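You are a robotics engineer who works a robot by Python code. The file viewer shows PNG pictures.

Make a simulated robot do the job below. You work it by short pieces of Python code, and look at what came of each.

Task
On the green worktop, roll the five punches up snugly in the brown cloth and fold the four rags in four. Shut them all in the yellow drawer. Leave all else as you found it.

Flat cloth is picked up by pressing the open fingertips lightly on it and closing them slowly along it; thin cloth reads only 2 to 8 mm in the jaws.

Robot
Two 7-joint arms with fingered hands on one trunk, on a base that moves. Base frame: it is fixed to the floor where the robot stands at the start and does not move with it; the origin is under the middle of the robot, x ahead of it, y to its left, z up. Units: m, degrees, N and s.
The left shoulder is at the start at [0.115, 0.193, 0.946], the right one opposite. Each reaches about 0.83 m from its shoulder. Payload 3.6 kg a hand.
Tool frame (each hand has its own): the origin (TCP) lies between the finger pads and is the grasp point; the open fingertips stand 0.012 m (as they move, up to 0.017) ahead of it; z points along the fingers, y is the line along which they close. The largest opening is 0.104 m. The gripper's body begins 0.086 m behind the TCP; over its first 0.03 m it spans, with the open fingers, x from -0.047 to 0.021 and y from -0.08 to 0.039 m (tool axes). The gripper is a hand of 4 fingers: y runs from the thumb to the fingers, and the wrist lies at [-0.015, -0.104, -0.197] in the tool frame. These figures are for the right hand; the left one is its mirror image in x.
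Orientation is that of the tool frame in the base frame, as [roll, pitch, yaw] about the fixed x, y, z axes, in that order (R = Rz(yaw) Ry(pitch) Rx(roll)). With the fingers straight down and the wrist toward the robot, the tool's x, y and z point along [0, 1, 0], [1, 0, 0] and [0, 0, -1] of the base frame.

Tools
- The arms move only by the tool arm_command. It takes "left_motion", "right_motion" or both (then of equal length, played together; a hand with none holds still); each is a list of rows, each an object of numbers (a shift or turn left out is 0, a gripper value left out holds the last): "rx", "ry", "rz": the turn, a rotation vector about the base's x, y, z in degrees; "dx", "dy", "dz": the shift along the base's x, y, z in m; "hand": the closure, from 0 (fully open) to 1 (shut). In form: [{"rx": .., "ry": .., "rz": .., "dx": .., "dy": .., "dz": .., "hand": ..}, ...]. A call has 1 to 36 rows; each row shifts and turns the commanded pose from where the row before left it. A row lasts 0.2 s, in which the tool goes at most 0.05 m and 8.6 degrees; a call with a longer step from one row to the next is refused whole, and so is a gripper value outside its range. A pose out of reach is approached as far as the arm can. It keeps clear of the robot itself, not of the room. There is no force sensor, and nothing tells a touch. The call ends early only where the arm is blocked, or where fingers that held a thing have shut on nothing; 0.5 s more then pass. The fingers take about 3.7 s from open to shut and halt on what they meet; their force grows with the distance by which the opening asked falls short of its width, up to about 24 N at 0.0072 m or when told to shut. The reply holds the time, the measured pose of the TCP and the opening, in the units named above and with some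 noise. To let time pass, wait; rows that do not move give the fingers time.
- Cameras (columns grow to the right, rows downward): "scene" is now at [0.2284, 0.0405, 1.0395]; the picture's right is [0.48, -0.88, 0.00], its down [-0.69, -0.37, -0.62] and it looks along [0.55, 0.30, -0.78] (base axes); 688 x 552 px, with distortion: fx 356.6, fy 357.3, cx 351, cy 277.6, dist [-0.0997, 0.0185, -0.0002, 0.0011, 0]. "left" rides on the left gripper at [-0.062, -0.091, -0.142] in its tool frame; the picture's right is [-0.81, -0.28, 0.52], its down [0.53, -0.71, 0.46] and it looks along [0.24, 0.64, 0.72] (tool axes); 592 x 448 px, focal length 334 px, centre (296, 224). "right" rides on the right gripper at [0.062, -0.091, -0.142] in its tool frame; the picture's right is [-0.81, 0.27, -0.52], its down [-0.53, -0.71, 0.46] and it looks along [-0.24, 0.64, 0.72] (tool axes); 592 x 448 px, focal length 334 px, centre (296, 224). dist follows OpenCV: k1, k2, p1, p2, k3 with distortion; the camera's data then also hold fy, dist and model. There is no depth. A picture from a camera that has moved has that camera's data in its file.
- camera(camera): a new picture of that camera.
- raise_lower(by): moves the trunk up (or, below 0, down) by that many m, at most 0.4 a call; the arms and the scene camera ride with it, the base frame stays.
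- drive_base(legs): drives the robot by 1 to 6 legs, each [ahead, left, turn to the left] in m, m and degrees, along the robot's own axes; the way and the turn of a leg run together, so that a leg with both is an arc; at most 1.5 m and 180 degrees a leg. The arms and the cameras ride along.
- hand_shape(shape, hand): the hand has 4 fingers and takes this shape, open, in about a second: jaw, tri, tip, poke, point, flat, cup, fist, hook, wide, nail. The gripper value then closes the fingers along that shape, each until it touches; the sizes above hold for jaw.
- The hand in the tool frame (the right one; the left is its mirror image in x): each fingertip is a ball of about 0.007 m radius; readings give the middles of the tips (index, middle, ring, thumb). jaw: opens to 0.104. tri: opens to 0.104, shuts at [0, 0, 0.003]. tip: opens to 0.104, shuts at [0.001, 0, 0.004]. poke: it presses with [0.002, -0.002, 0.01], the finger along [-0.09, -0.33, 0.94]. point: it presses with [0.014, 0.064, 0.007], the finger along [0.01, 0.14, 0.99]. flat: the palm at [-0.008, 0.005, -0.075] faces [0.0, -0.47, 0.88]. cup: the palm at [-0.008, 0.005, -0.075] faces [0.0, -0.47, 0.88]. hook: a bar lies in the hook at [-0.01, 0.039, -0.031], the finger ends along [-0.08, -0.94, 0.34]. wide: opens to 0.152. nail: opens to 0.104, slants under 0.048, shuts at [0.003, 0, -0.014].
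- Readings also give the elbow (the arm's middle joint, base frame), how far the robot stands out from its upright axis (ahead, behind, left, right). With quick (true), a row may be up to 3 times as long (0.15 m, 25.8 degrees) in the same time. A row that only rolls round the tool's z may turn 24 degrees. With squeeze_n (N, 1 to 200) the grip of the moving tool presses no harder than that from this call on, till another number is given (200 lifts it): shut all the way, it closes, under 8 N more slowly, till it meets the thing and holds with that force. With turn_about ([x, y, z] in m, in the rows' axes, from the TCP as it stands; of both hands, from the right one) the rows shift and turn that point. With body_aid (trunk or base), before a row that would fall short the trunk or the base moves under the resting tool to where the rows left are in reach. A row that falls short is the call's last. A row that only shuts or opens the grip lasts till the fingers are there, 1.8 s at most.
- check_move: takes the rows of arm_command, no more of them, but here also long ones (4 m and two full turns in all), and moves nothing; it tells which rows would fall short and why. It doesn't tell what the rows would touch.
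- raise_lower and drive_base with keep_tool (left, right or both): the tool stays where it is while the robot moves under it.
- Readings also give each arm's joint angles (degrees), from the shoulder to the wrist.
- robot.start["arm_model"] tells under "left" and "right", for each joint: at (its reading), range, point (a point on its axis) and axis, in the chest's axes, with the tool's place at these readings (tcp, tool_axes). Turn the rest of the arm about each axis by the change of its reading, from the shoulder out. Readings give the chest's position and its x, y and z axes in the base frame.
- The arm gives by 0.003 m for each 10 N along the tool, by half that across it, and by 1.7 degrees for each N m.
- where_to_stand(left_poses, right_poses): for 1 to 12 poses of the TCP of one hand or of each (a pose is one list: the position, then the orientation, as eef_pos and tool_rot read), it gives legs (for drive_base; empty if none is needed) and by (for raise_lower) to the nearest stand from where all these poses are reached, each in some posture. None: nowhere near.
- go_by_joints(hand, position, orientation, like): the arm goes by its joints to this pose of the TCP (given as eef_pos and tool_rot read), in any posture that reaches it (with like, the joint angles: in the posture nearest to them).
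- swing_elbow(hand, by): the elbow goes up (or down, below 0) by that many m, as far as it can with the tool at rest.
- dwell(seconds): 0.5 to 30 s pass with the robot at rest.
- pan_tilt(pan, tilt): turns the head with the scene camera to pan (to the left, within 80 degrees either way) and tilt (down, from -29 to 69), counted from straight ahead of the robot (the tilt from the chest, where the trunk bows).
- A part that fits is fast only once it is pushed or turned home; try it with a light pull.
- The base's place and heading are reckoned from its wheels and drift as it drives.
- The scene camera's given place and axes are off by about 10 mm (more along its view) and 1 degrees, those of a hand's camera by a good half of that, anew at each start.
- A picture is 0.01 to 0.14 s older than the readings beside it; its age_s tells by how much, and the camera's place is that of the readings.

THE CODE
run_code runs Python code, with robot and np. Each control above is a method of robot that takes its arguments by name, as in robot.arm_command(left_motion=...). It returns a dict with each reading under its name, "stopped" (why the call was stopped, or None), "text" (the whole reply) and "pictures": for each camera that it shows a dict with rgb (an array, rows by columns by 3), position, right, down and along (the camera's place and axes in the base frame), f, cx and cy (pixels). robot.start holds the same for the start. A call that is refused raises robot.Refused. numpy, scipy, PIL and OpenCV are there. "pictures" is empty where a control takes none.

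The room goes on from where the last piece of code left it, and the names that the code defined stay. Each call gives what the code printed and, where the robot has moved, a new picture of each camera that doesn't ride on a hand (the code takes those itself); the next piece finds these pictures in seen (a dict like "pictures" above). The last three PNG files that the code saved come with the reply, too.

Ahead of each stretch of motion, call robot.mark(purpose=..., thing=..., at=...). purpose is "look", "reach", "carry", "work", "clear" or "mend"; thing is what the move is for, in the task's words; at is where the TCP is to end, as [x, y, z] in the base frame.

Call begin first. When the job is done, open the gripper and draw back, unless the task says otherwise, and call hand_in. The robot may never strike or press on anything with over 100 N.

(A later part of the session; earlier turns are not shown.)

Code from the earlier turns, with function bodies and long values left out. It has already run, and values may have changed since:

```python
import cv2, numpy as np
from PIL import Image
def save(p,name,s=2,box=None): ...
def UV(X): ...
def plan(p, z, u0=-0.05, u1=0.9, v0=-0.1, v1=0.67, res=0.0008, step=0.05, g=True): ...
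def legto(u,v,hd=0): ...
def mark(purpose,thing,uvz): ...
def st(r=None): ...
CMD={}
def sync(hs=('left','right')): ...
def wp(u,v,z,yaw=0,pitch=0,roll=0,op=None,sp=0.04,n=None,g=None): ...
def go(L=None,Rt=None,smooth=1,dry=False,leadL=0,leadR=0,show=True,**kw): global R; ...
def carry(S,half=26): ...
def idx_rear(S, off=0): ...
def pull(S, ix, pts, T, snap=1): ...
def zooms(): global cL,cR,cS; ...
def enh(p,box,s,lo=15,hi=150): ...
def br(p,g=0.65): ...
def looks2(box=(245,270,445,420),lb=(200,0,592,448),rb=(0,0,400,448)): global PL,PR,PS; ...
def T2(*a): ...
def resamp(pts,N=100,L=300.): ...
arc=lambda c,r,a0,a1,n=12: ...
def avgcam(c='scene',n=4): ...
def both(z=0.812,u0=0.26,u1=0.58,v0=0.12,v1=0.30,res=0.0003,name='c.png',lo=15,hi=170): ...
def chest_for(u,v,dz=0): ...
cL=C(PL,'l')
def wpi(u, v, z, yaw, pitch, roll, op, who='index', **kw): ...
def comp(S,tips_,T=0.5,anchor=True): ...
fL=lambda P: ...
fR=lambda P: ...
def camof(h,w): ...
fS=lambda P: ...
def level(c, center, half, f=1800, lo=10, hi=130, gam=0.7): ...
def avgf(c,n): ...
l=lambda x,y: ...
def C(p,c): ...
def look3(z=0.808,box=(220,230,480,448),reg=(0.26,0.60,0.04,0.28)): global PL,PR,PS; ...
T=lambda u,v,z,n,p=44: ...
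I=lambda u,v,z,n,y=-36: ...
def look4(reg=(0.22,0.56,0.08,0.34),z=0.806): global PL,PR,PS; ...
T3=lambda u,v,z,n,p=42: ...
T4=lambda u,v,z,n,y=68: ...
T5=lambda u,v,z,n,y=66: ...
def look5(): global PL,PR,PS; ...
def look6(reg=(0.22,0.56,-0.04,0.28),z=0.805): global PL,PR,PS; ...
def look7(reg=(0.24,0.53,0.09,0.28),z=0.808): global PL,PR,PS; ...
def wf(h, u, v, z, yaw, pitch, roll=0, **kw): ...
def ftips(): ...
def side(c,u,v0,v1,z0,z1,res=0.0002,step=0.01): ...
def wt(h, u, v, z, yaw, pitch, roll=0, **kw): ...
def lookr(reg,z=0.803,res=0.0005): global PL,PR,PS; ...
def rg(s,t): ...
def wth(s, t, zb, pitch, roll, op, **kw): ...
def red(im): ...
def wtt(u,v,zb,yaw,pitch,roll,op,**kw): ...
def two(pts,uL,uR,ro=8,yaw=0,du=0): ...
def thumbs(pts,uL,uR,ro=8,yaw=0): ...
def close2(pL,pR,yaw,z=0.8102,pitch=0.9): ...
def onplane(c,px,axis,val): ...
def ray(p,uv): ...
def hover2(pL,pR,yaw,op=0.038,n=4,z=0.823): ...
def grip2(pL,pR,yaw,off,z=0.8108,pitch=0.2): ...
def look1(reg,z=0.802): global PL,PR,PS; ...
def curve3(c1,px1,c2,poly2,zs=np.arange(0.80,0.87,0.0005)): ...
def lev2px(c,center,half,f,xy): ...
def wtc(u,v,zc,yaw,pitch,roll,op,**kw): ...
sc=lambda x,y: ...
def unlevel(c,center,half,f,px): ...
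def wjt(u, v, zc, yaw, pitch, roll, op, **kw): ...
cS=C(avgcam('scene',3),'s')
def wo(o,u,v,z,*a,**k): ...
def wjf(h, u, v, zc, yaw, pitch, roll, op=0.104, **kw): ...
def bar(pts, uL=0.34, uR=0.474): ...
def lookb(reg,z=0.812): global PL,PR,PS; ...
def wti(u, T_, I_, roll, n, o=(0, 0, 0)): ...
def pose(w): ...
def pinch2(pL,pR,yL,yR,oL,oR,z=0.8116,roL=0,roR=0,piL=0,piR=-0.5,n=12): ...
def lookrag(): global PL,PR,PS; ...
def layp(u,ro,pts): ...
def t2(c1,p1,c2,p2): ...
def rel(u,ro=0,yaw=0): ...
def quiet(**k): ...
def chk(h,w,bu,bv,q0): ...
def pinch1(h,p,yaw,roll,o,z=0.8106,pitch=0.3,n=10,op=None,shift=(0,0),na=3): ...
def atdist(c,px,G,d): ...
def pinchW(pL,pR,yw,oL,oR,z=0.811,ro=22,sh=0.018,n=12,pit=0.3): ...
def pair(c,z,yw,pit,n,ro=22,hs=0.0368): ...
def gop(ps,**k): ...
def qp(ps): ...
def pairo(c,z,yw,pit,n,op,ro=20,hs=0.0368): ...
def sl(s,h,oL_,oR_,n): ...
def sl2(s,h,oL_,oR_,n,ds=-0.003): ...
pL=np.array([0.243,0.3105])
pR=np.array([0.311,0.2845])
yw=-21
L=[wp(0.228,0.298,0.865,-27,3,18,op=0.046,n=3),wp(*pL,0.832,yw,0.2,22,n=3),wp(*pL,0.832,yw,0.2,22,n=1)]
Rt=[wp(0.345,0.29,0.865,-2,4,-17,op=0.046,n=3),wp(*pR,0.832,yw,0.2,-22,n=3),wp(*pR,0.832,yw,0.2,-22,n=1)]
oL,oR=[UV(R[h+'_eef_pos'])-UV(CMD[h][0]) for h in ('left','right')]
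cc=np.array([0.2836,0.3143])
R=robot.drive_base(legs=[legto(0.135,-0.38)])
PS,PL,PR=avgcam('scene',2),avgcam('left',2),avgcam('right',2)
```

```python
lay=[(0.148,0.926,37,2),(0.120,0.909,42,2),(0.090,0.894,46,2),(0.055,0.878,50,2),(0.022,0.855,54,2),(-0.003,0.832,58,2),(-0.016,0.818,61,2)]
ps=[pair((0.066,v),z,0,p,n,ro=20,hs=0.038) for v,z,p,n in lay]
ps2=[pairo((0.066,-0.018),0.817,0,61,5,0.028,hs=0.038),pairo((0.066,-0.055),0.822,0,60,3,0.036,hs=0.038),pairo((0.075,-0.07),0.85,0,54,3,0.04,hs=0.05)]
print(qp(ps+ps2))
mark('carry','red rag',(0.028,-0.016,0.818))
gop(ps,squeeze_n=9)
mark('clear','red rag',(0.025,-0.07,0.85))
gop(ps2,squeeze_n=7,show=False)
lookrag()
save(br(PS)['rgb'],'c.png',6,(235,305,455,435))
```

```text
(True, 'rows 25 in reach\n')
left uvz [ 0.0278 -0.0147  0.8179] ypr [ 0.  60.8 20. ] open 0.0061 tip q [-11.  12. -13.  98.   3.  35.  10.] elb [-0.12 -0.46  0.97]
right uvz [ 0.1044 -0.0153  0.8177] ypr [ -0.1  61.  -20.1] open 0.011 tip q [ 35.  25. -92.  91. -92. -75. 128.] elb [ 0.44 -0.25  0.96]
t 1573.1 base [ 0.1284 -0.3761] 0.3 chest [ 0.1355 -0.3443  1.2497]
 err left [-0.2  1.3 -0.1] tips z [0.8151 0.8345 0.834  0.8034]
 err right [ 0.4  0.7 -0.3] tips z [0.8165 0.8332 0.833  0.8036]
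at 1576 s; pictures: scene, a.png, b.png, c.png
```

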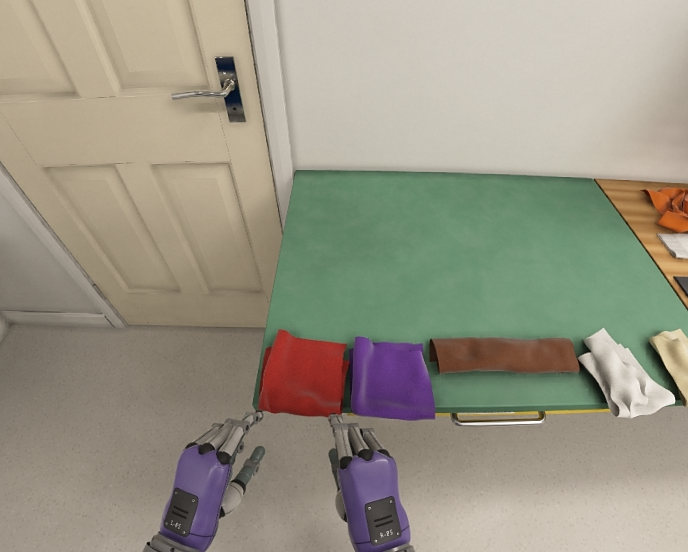

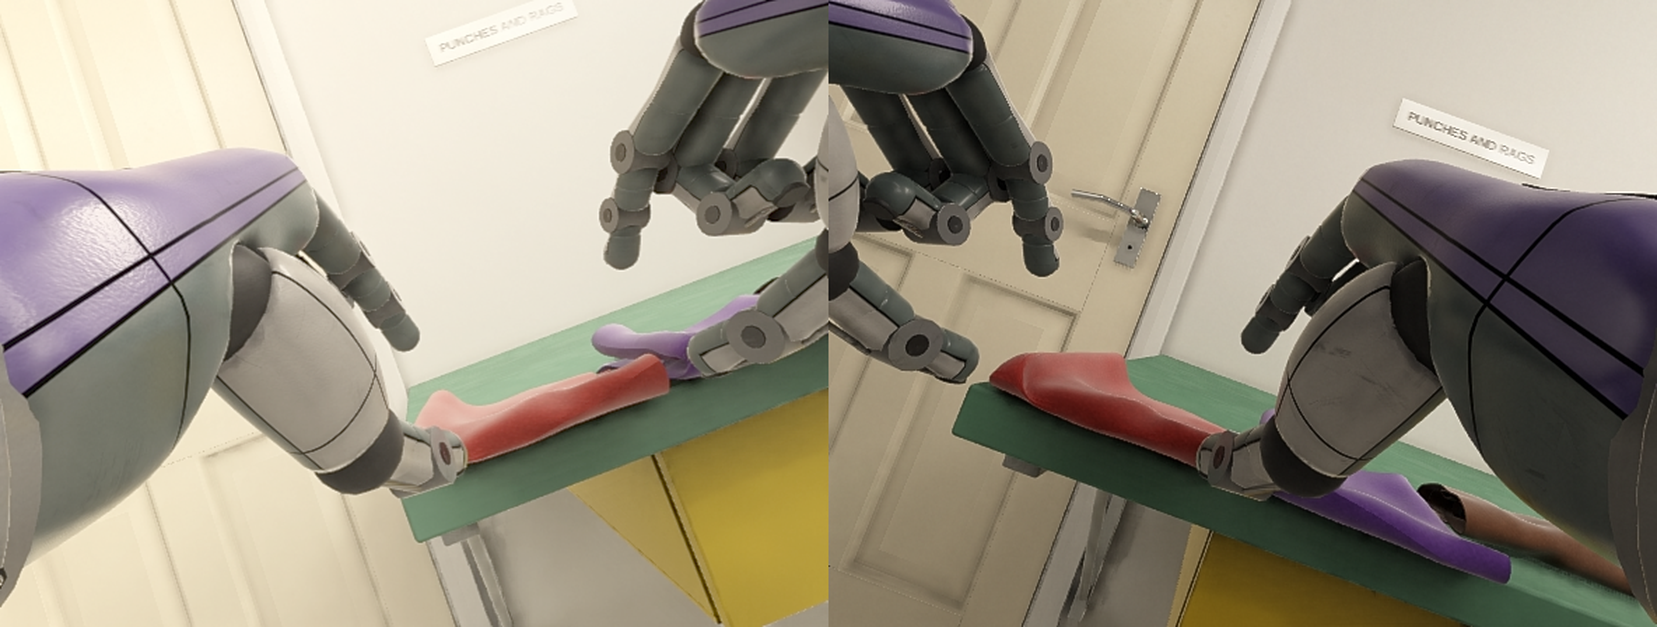

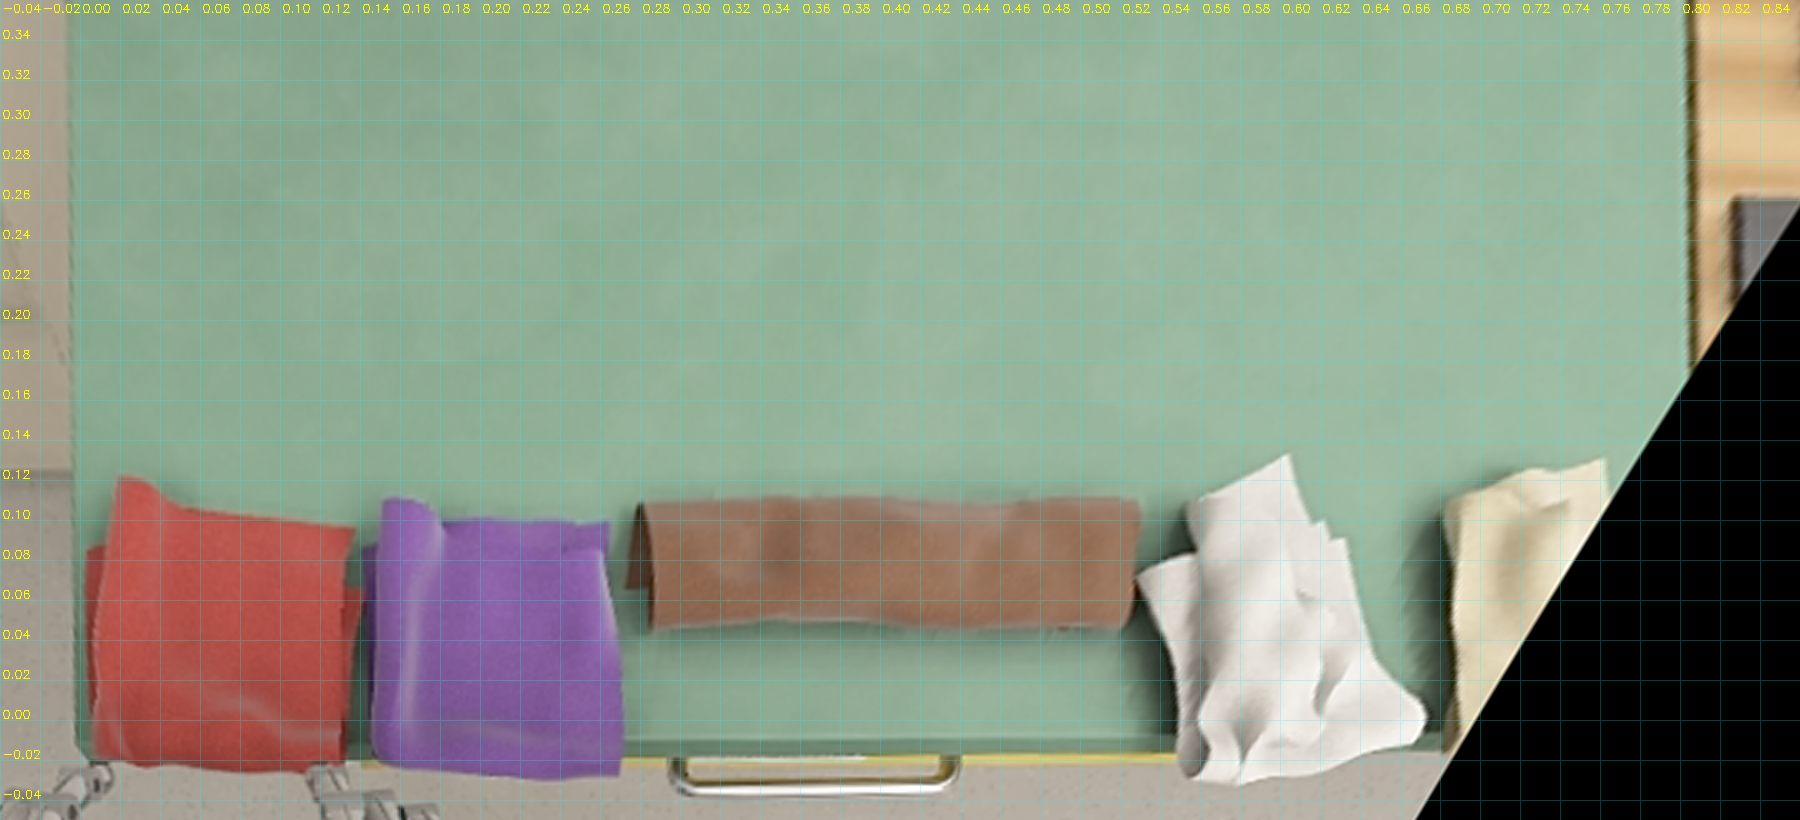

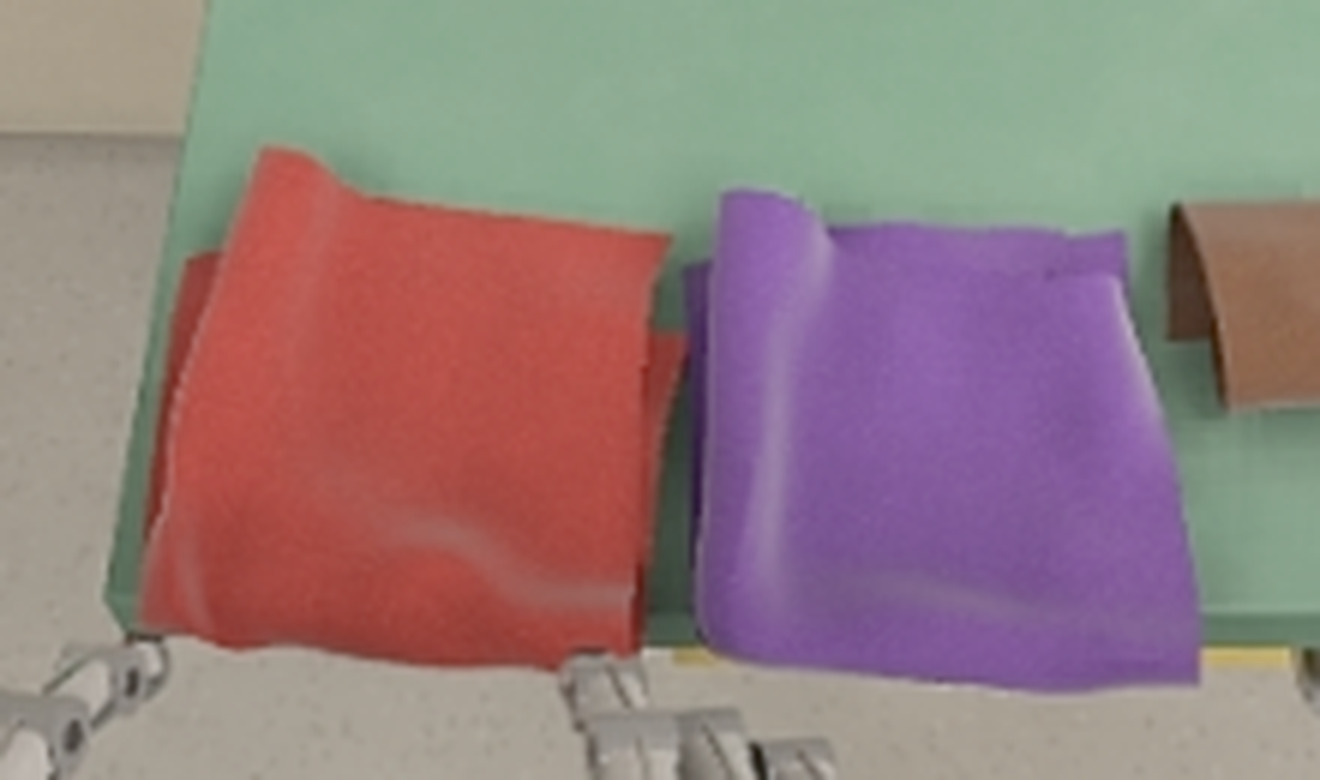

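```python
L=[wp(0.04,-0.055,0.895,-4,44,16,op=0.04,n=3),wp(0.13,0.0,0.925,-18,22,6,n=4)]
Rt=[wp(0.17,-0.055,0.895,4,46,-16,op=0.042,n=3),wp(0.36,0.03,0.94,10,32,-12,n=4)]
Rt=[wp(0.17,-0.055,0.895,4,46,-16,op=0.042,n=3),wp(0.33,0.03,0.94,10,32,-12,n=5)]
print(quiet(L=L,Rt=Rt))
mark('reach','white rag',(0.53,0.14,0.925))
go(L=L,Rt=Rt,squeeze_n=7)
R=robot.drive_base(legs=[legto(0.53,-0.235)]);sync();st()
PS,PL,PR=avgcam('scene',3),avgcam('left',3),avgcam('right',3);zooms()
save(np.hstack([PL['rgb'],PR['rgb']]),'a.png',1.4)
Image.fromarray(np.hstack([plan(c,0.806,0.5,0.72,-0.05,0.17,res=0.0003,step=0.02) for c in (cS,cL)])).save('b.png')
```

```text
(True, 'rows 8 in reach\n')
left uvz [0.1296 0.0009 0.925 ] ypr [-17.7  22.    6.1] open 0.0386 tip q [  9.  11. -31. 138.  -7. -64.  17.] elb [-0.1  -0.36  0.93]
right uvz [0.3309 0.0311 0.9405] ypr [ 10.1  31.9 -12. ] open 0.0418 tip q [ 52.  82. -79. 136. -39. -39. 116.] elb [ 0.63 -0.28  1.18]
t 1578.5 base [ 0.1284 -0.3762] 0.3 chest [ 0.1353 -0.3445  1.2495]
 err left [-0.4  0.9  0. ] tips z [0.9243 0.9584 0.9634 0.9047]
 err right [0.9 1.1 0.5] tips z [0.9448 0.9699 0.9707 0.9154]
left uvz [0.5342 0.1403 0.9248] ypr [-17.7  21.9   6.3] open 0.0386 tip q [  9.  11. -31. 138.  -7. -64.  17.] elb [ 0.3  -0.22  0.94]
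right uvz [0.735  0.1709 0.9399] ypr [ 10.1  32.  -12.1] open 0.0418 tip q [ 52.  82. -79. 136. -39. -39. 116.] elb [ 1.04 -0.14  1.18]
t 1582.4 base [ 0.5386 -0.2401] -0.0 chest [ 0.5408 -0.2049  1.2495]
at 1582 s; pictures: scene, a.png, b.png
```

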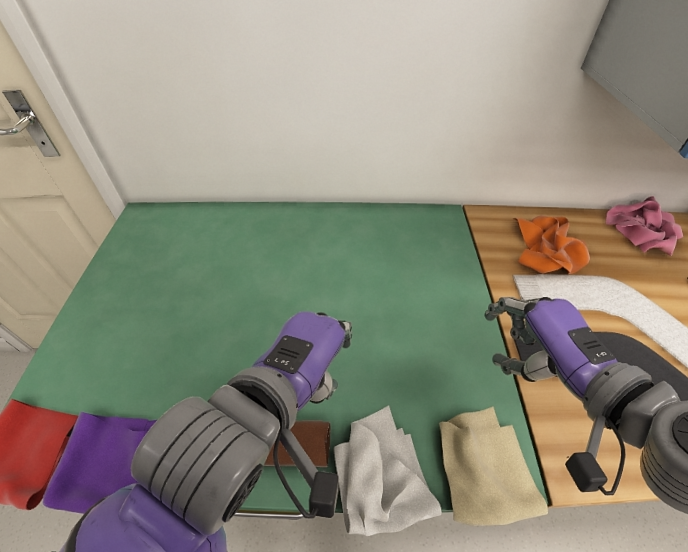

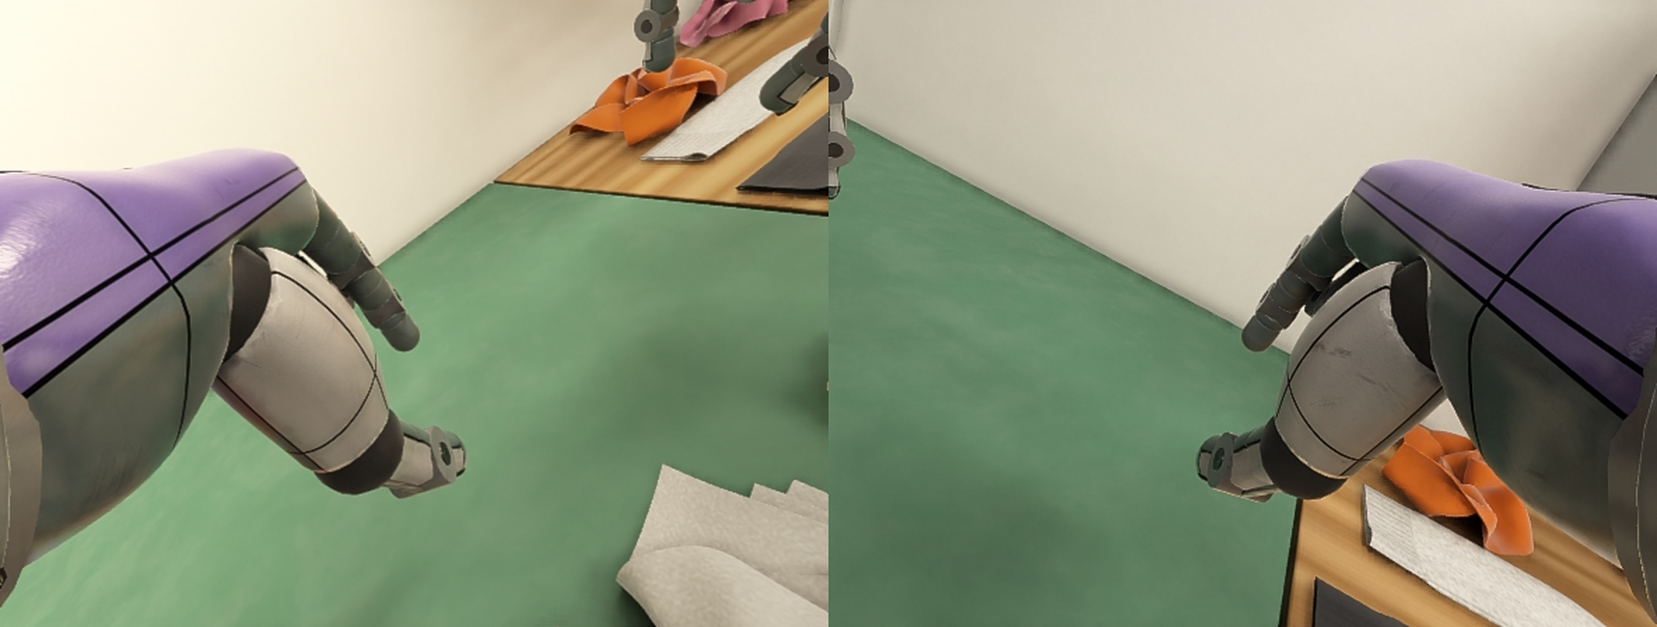

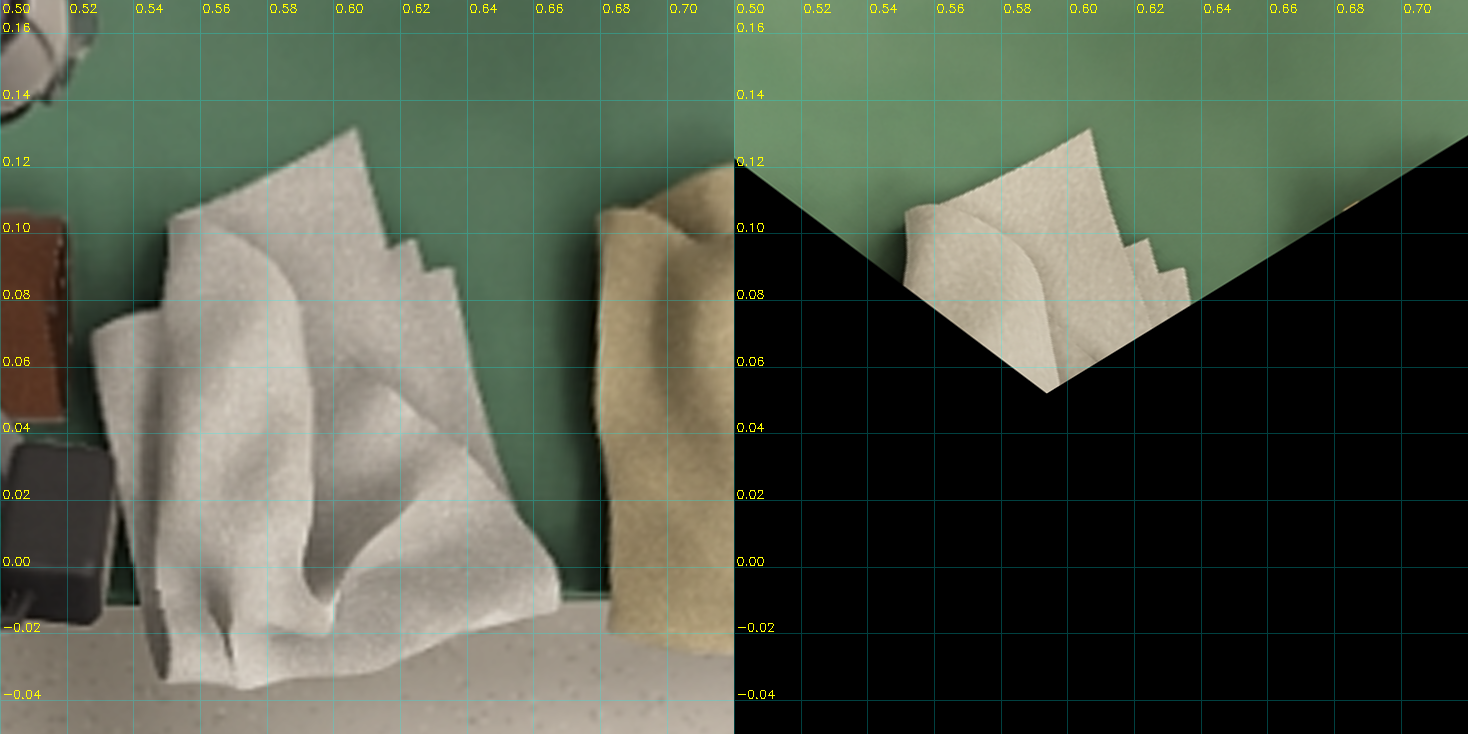

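```python
L=[wp(0.58,0.12,0.88,-14,8,10,op=0.04,n=3),wp(0.602,0.109,0.838,-10,-4,12,n=3),wp(0.602,0.109,0.838,-10,-4,12,n=1)]
print(quiet(L=L))
mark('mend','white rag',(0.60,0.095,0.813))
go(L=L,squeeze_n=7,show=False)
oL=UV(R['left_eef_pos'])-UV(CMD['left'][0]);print(oL)
pinch1('left',(0.602,0.109),-10,12,oL,z=0.8132,pitch=-4,n=10,op=0.040,shift=(-0.003,-0.017),na=2)
PS,PL=avgcam('scene',3),avgcam('left',3);zooms()
save(PL['rgb'],'a.png',2.4)
```

```text
(True, 'rows 7 in reach\n')
[-0.001  -0.0004  0.0001]
left [[0.6071, 0.1345, 0.8084], [0.5834, 0.1103, 0.858], [0.566, 0.11, 0.8633], [0.5974, 0.0811, 0.8127]]
right [[0.728, 0.1964, 0.9515], [0.757, 0.1468, 0.9765], [0.7742, 0.1456, 0.9774], [0.738, 0.1488, 0.922]]
left uvz [0.5992 0.0912 0.8131] ypr [-10.1  -4.   12. ] open 0.0125 tip q [ 25.  13. -52. 119.  -5. -80.  50.] elb [ 0.3  -0.15  0.94]
right uvz [0.7338 0.1705 0.9403] ypr [ 10.2  32.  -11.9] open 0.0418 tip q [ 52.  82. -79. 136. -39. -39. 116.] elb [ 1.04 -0.14  1.18]
t 1589.2 base [ 0.5383 -0.2402] -0.0 chest [ 0.5393 -0.2054  1.2495]
 err left [-0.9 -1.3 -0.5] tips z [0.8028 0.8575 0.8629 0.805 ]
left [[0.6023, 0.1003, 0.8098], [0.5805, 0.0954, 0.8645], [0.5615, 0.0965, 0.8699], [0.5985, 0.0816, 0.812]]
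right [[0.728, 0.1965, 0.9516], [0.757, 0.1469, 0.9766], [0.7742, 0.1457, 0.9775], [0.738, 0.1489, 0.9221]]
at 1589 s; pictures: scene, a.png
```

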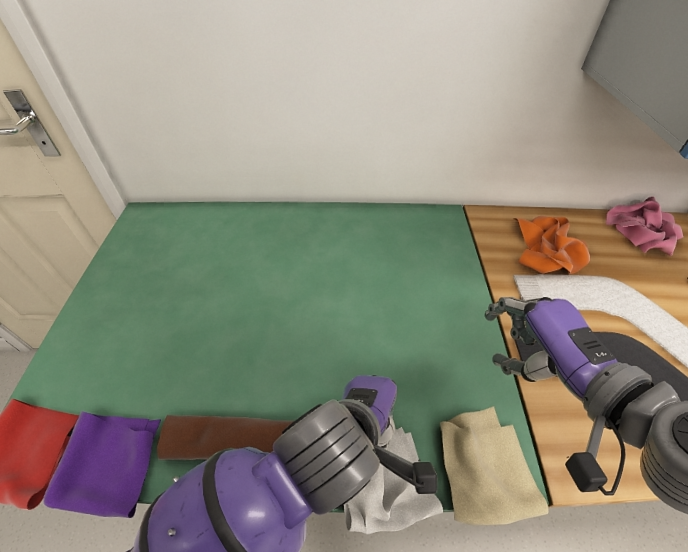

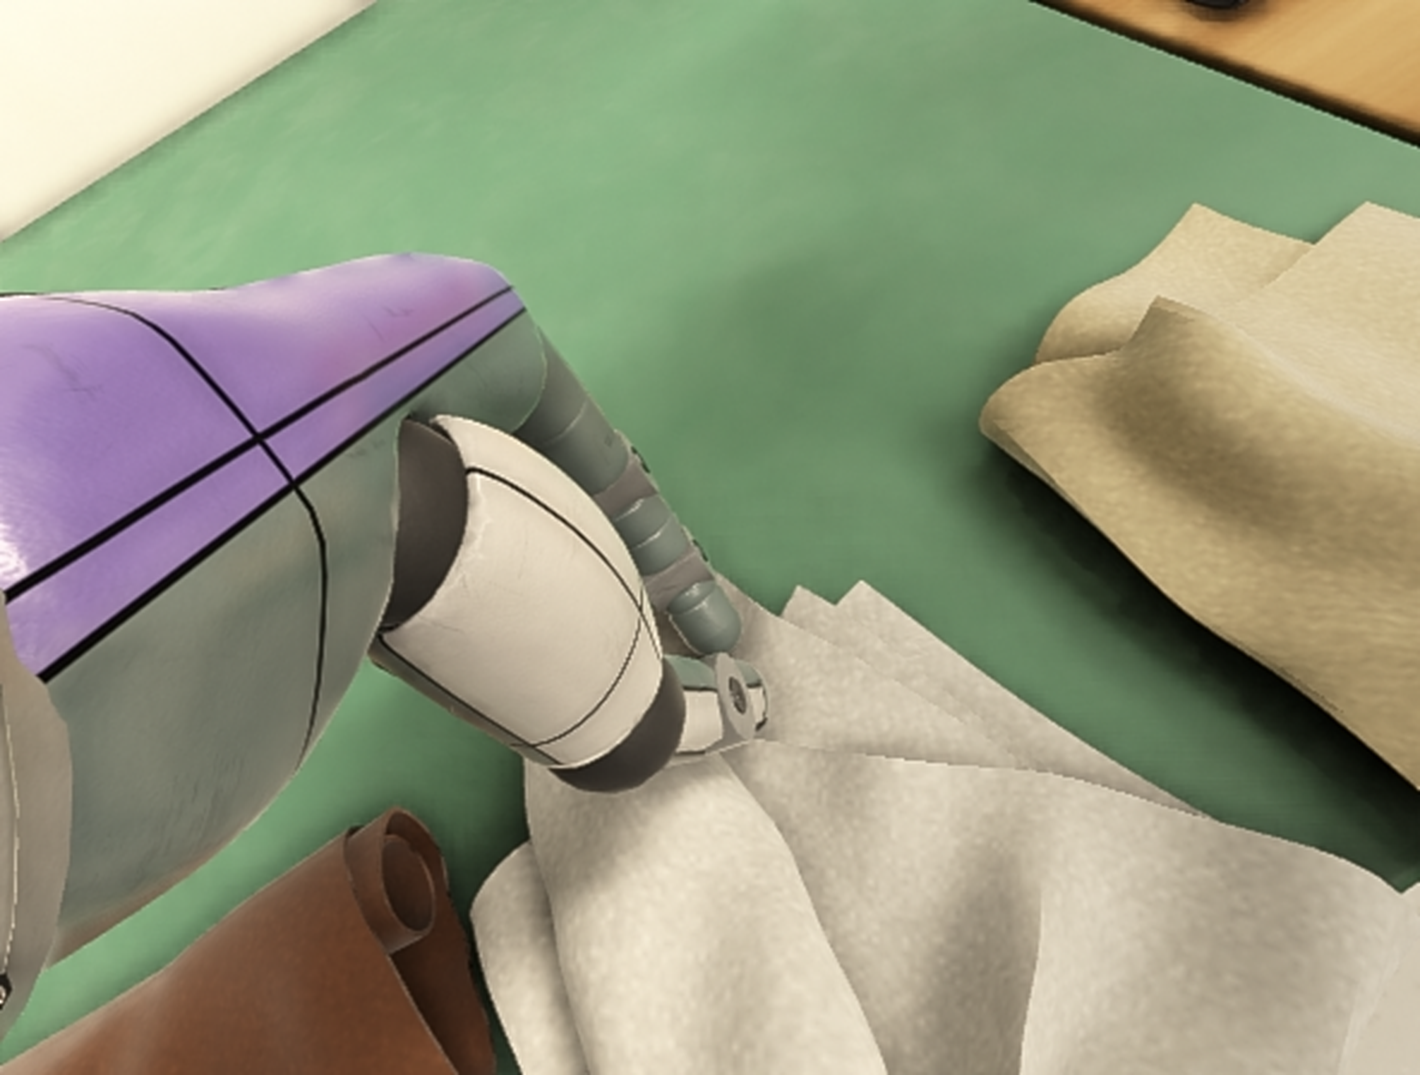

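```python
mark('mend','white rag',(0.60,0.105,0.83))
go(L=[wp(0.5995,0.093,0.828,-10,-4,12,op=0.012,n=2),wp(0.601,0.104,0.834,-10,-5,12,op=0.038,n=6)],squeeze_n=7);ftips()
PS,PL=avgcam('scene',3),avgcam('left',3);zooms()
save(PL['rgb'],'a.png',2.4)
save(plan(cL,0.804,0.52,0.68,0.02,0.17,res=0.0002,step=0.01),'b.png',1.2)
```

```text
left uvz [0.6    0.1033 0.8339] ypr [-10.   -5.   12.1] open 0.038 tip q [ 27.  11. -50. 120.  -2. -84.  48.] elb [ 0.31 -0.13  0.94]
right uvz [0.7338 0.1706 0.9402] ypr [ 10.2  32.  -11.9] open 0.0418 tip q [ 52.  82. -79. 136. -39. -39. 116.] elb [ 1.04 -0.14  1.18]
t 1591.3 base [ 0.5383 -0.2402] -0.0 chest [ 0.5394 -0.2053  1.2495]
 err left [-1.  -0.7 -0.1] tips z [0.8219 0.8713 0.8773 0.8264]
left [[0.6046, 0.1285, 0.8289], [0.5814, 0.1068, 0.8783], [0.5634, 0.1073, 0.8843], [0.5964, 0.0771, 0.8334]]
right [[0.7281, 0.1966, 0.9515], [0.757, 0.147, 0.9765], [0.7743, 0.1458, 0.9774], [0.738, 0.149, 0.922]]
at 1591 s; pictures: scene, a.png, b.png
```

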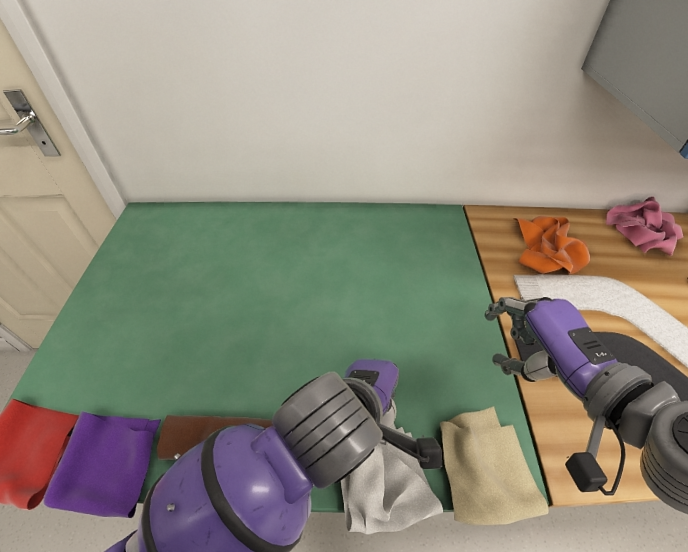

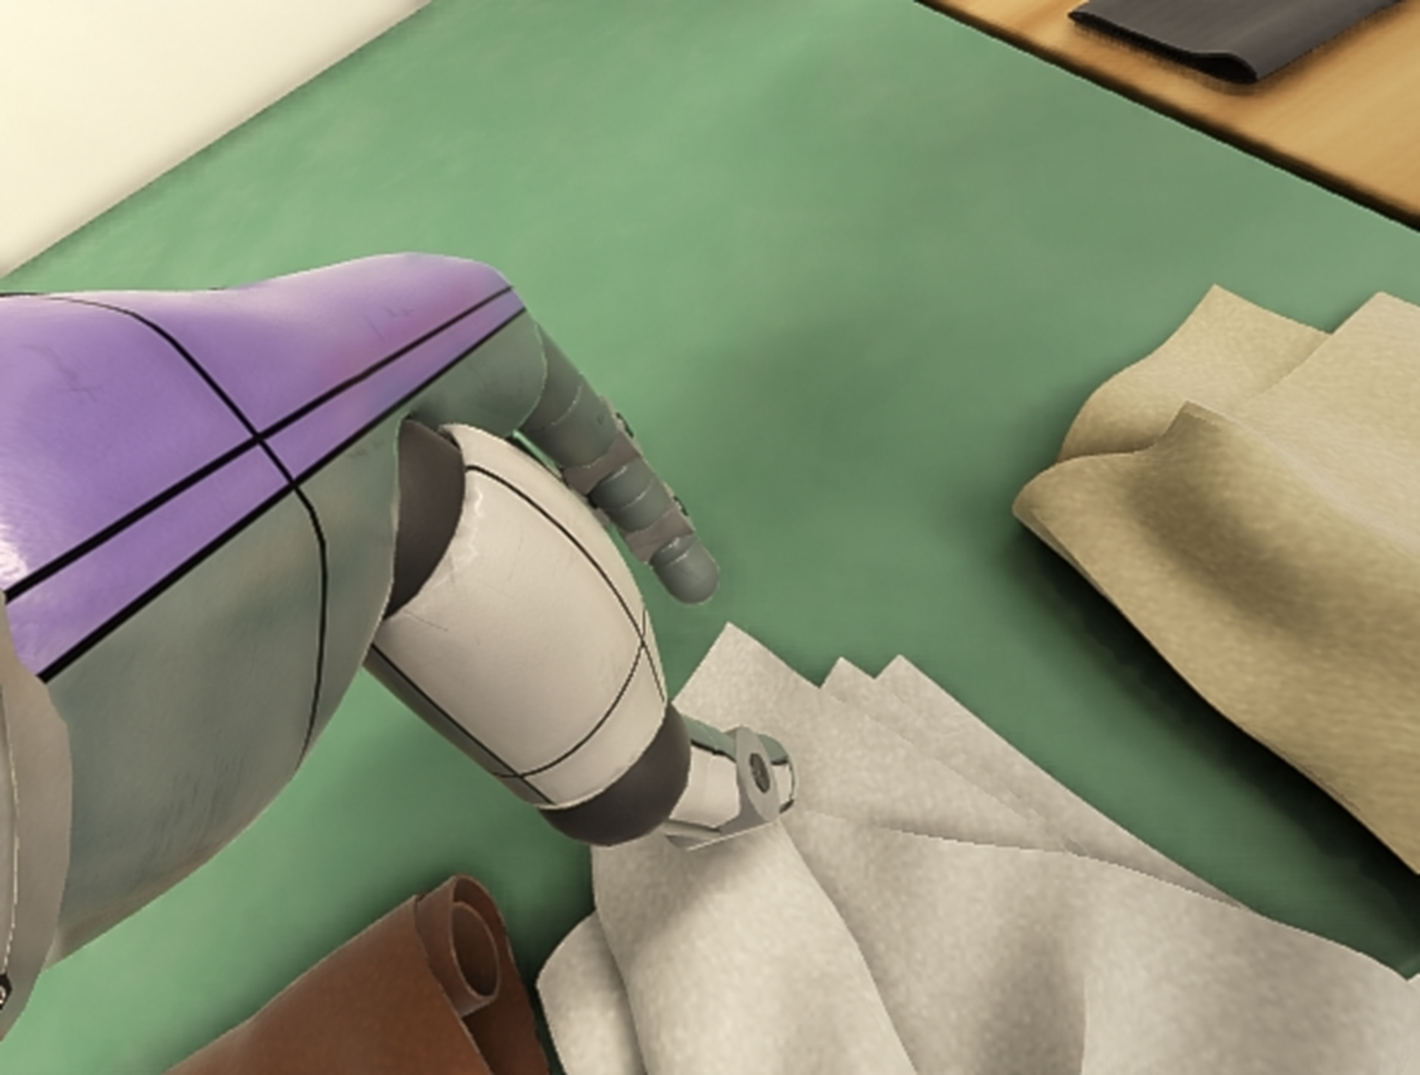

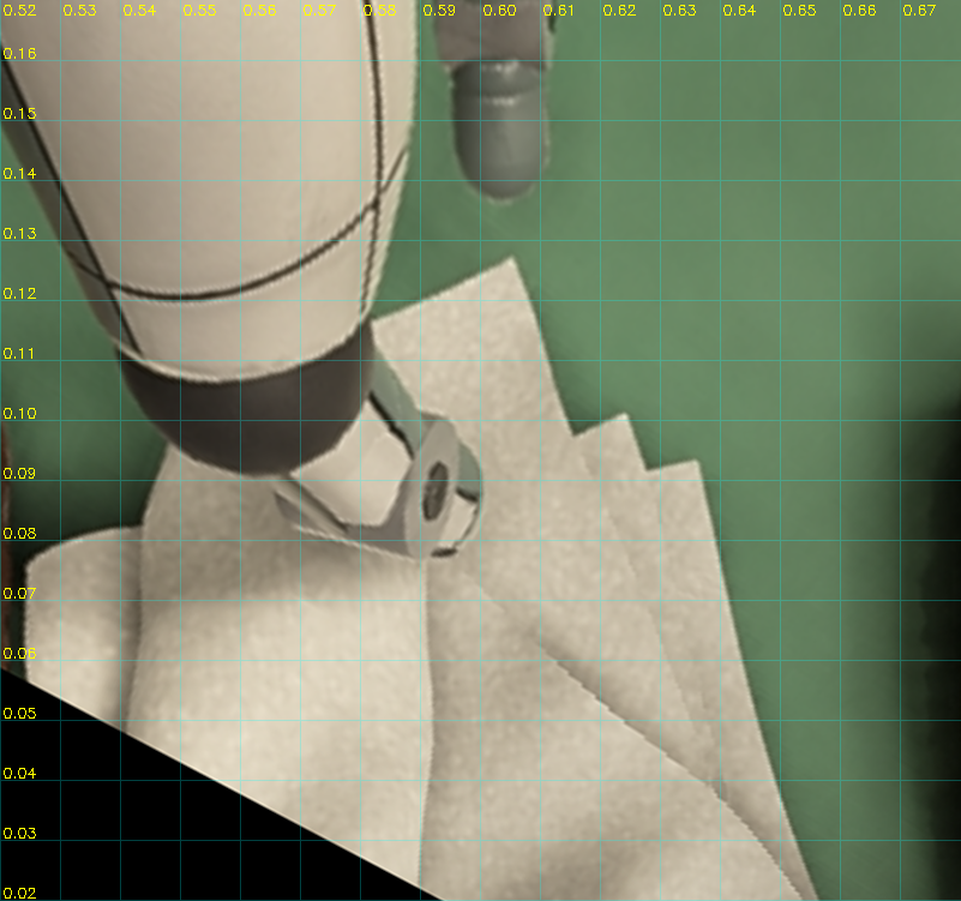

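```python
pinch1('left',(0.6055,0.0955),10,10,oL,z=0.8122,pitch=-5,n=11,op=0.037,shift=(0.002,-0.012),na=3)
PS,PL=avgcam('scene',3),avgcam('left',3);zooms()
save(PL['rgb'],'a.png',2.4)
```

```text
left [[0.6017, 0.1208, 0.8086], [0.5883, 0.0927, 0.8592], [0.5714, 0.0871, 0.8659], [0.6109, 0.0697, 0.8137]]
right [[0.7278, 0.1962, 0.9517], [0.7568, 0.1467, 0.9767], [0.7741, 0.1455, 0.9776], [0.7378, 0.1487, 0.9222]]
left uvz [0.6074 0.0831 0.8123] ypr [10.1 -5.   9.9] open 0.0154 tip q [ 20.   4. -54. 116. -23. -90.  64.] elb [ 0.35 -0.17  0.93]
right uvz [0.7338 0.1705 0.9402] ypr [ 10.2  32.  -11.9] open 0.0418 tip q [ 52.  82. -79. 136. -39. -39. 116.] elb [ 1.04 -0.14  1.18]
t 1595.3 base [ 0.5383 -0.2402] -0.0 chest [ 0.5394 -0.2056  1.25  ]
 err left [-1.1 -0.8 -0.3] tips z [0.8033 0.8617 0.8662 0.8056]
left [[0.6067, 0.0921, 0.8103], [0.588, 0.082, 0.8687], [0.5706, 0.0765, 0.8732], [0.6098, 0.0752, 0.8126]]
right [[0.728, 0.1965, 0.9515], [0.757, 0.1469, 0.9765], [0.7742, 0.1457, 0.9774], [0.738, 0.1489, 0.922]]
at 1595 s; pictures: scene, a.png
```

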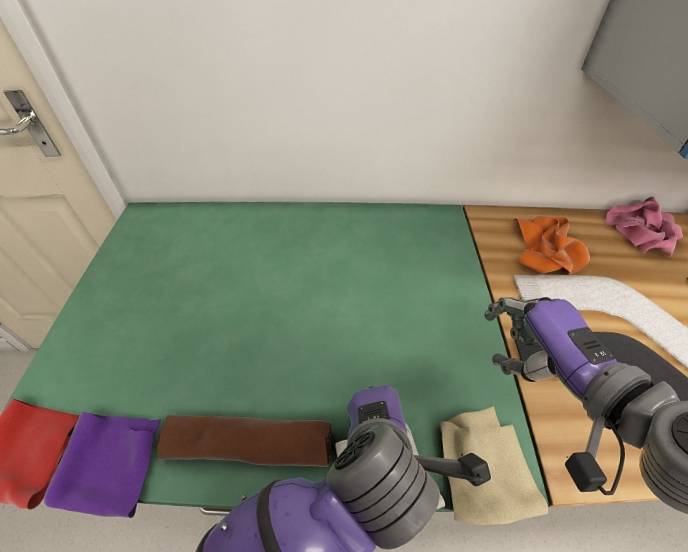

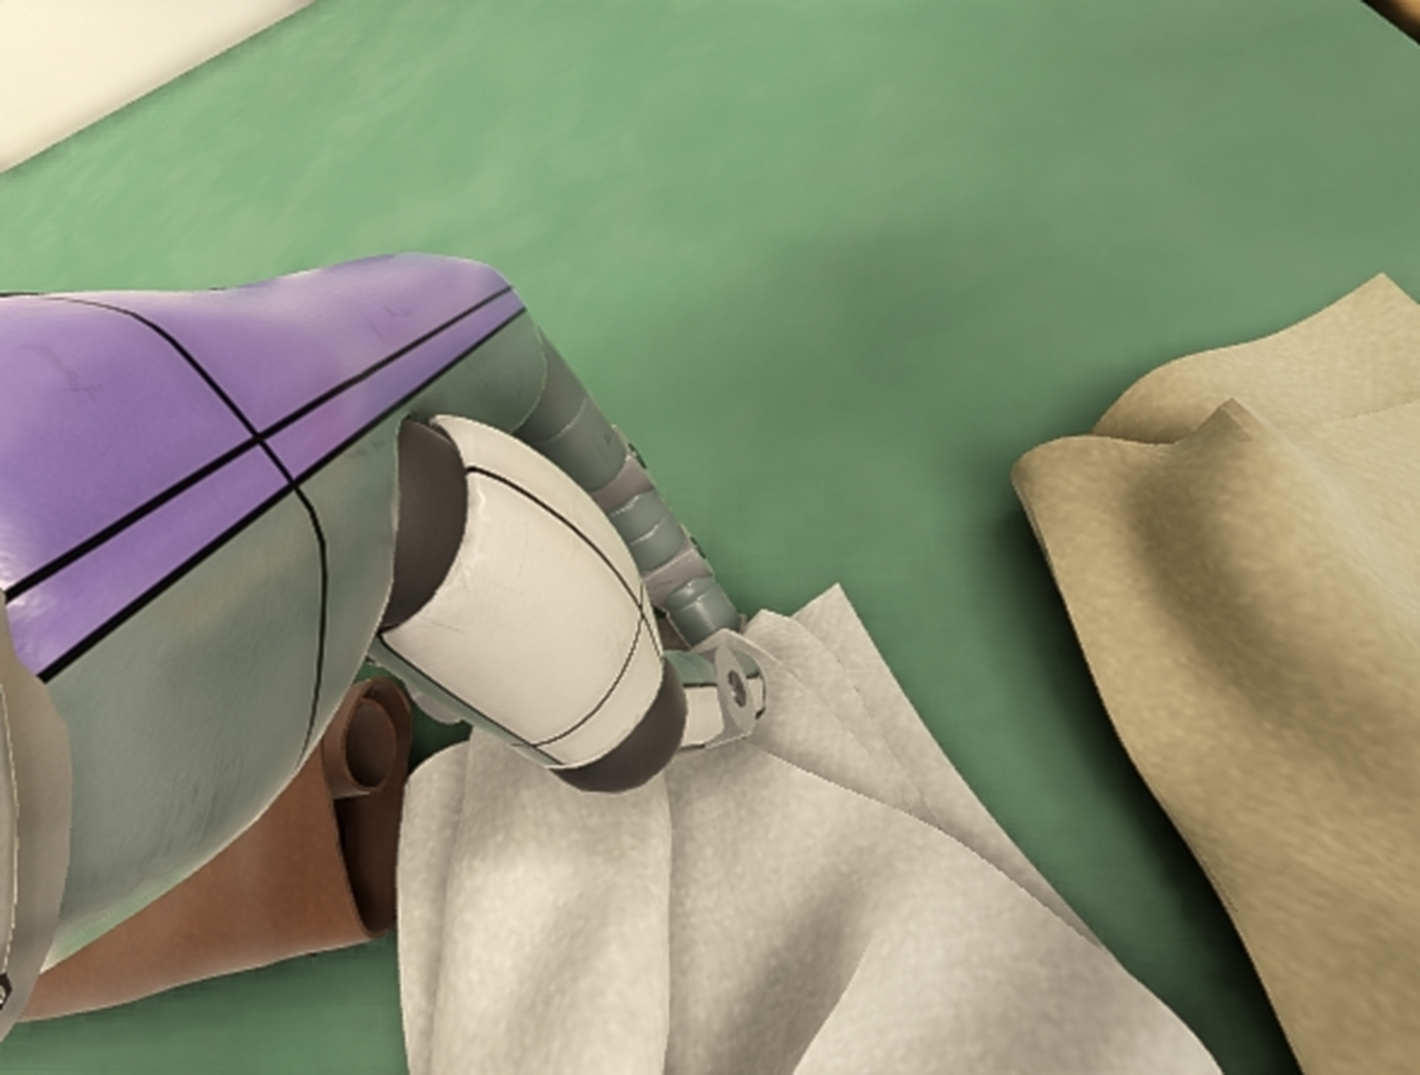

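```python
L=[wp(0.608,0.09,0.828,10,-3,10,n=3),wp(0.618,0.17,0.84,2,4,8,n=4),wp(0.61,0.27,0.865,-12,10,6,n=4)]
print(quiet(L=L))
mark('mend','white rag',(0.61,0.27,0.865))
try: go(L=L,squeeze_n=8)
except RuntimeError as e: print(e)
PS,PL=avgcam('scene',3),avgcam('left',3);zooms()
save(PL['rgb'],'a.png',2.2)
save(plan(cS,0.806,0.44,0.84,-0.04,0.36,res=0.0004,step=0.02),'b.png',1.1)
```

```text
(True, 'rows 11 in reach\n')
left uvz [0.609  0.2687 0.8646] ypr [-12.1  10.    6.1] open 0.0119 tip q [ 46.   7. -48.  99.  -2. -69.  43.] elb [ 0.33 -0.04  0.97]
right uvz [0.7338 0.1703 0.9403] ypr [ 10.2  32.  -11.9] open 0.0418 tip q [ 52.  82. -79. 136. -39. -39. 116.] elb [ 1.04 -0.14  1.18]
t 1598.0 base [ 0.5383 -0.2402] -0.0 chest [ 0.5393 -0.2057  1.2497]
 err left [-1.  -1.3 -0.4] tips z [0.8565 0.9138 0.9187 0.8554]
at 1598 s; pictures: scene, a.png, b.png
```

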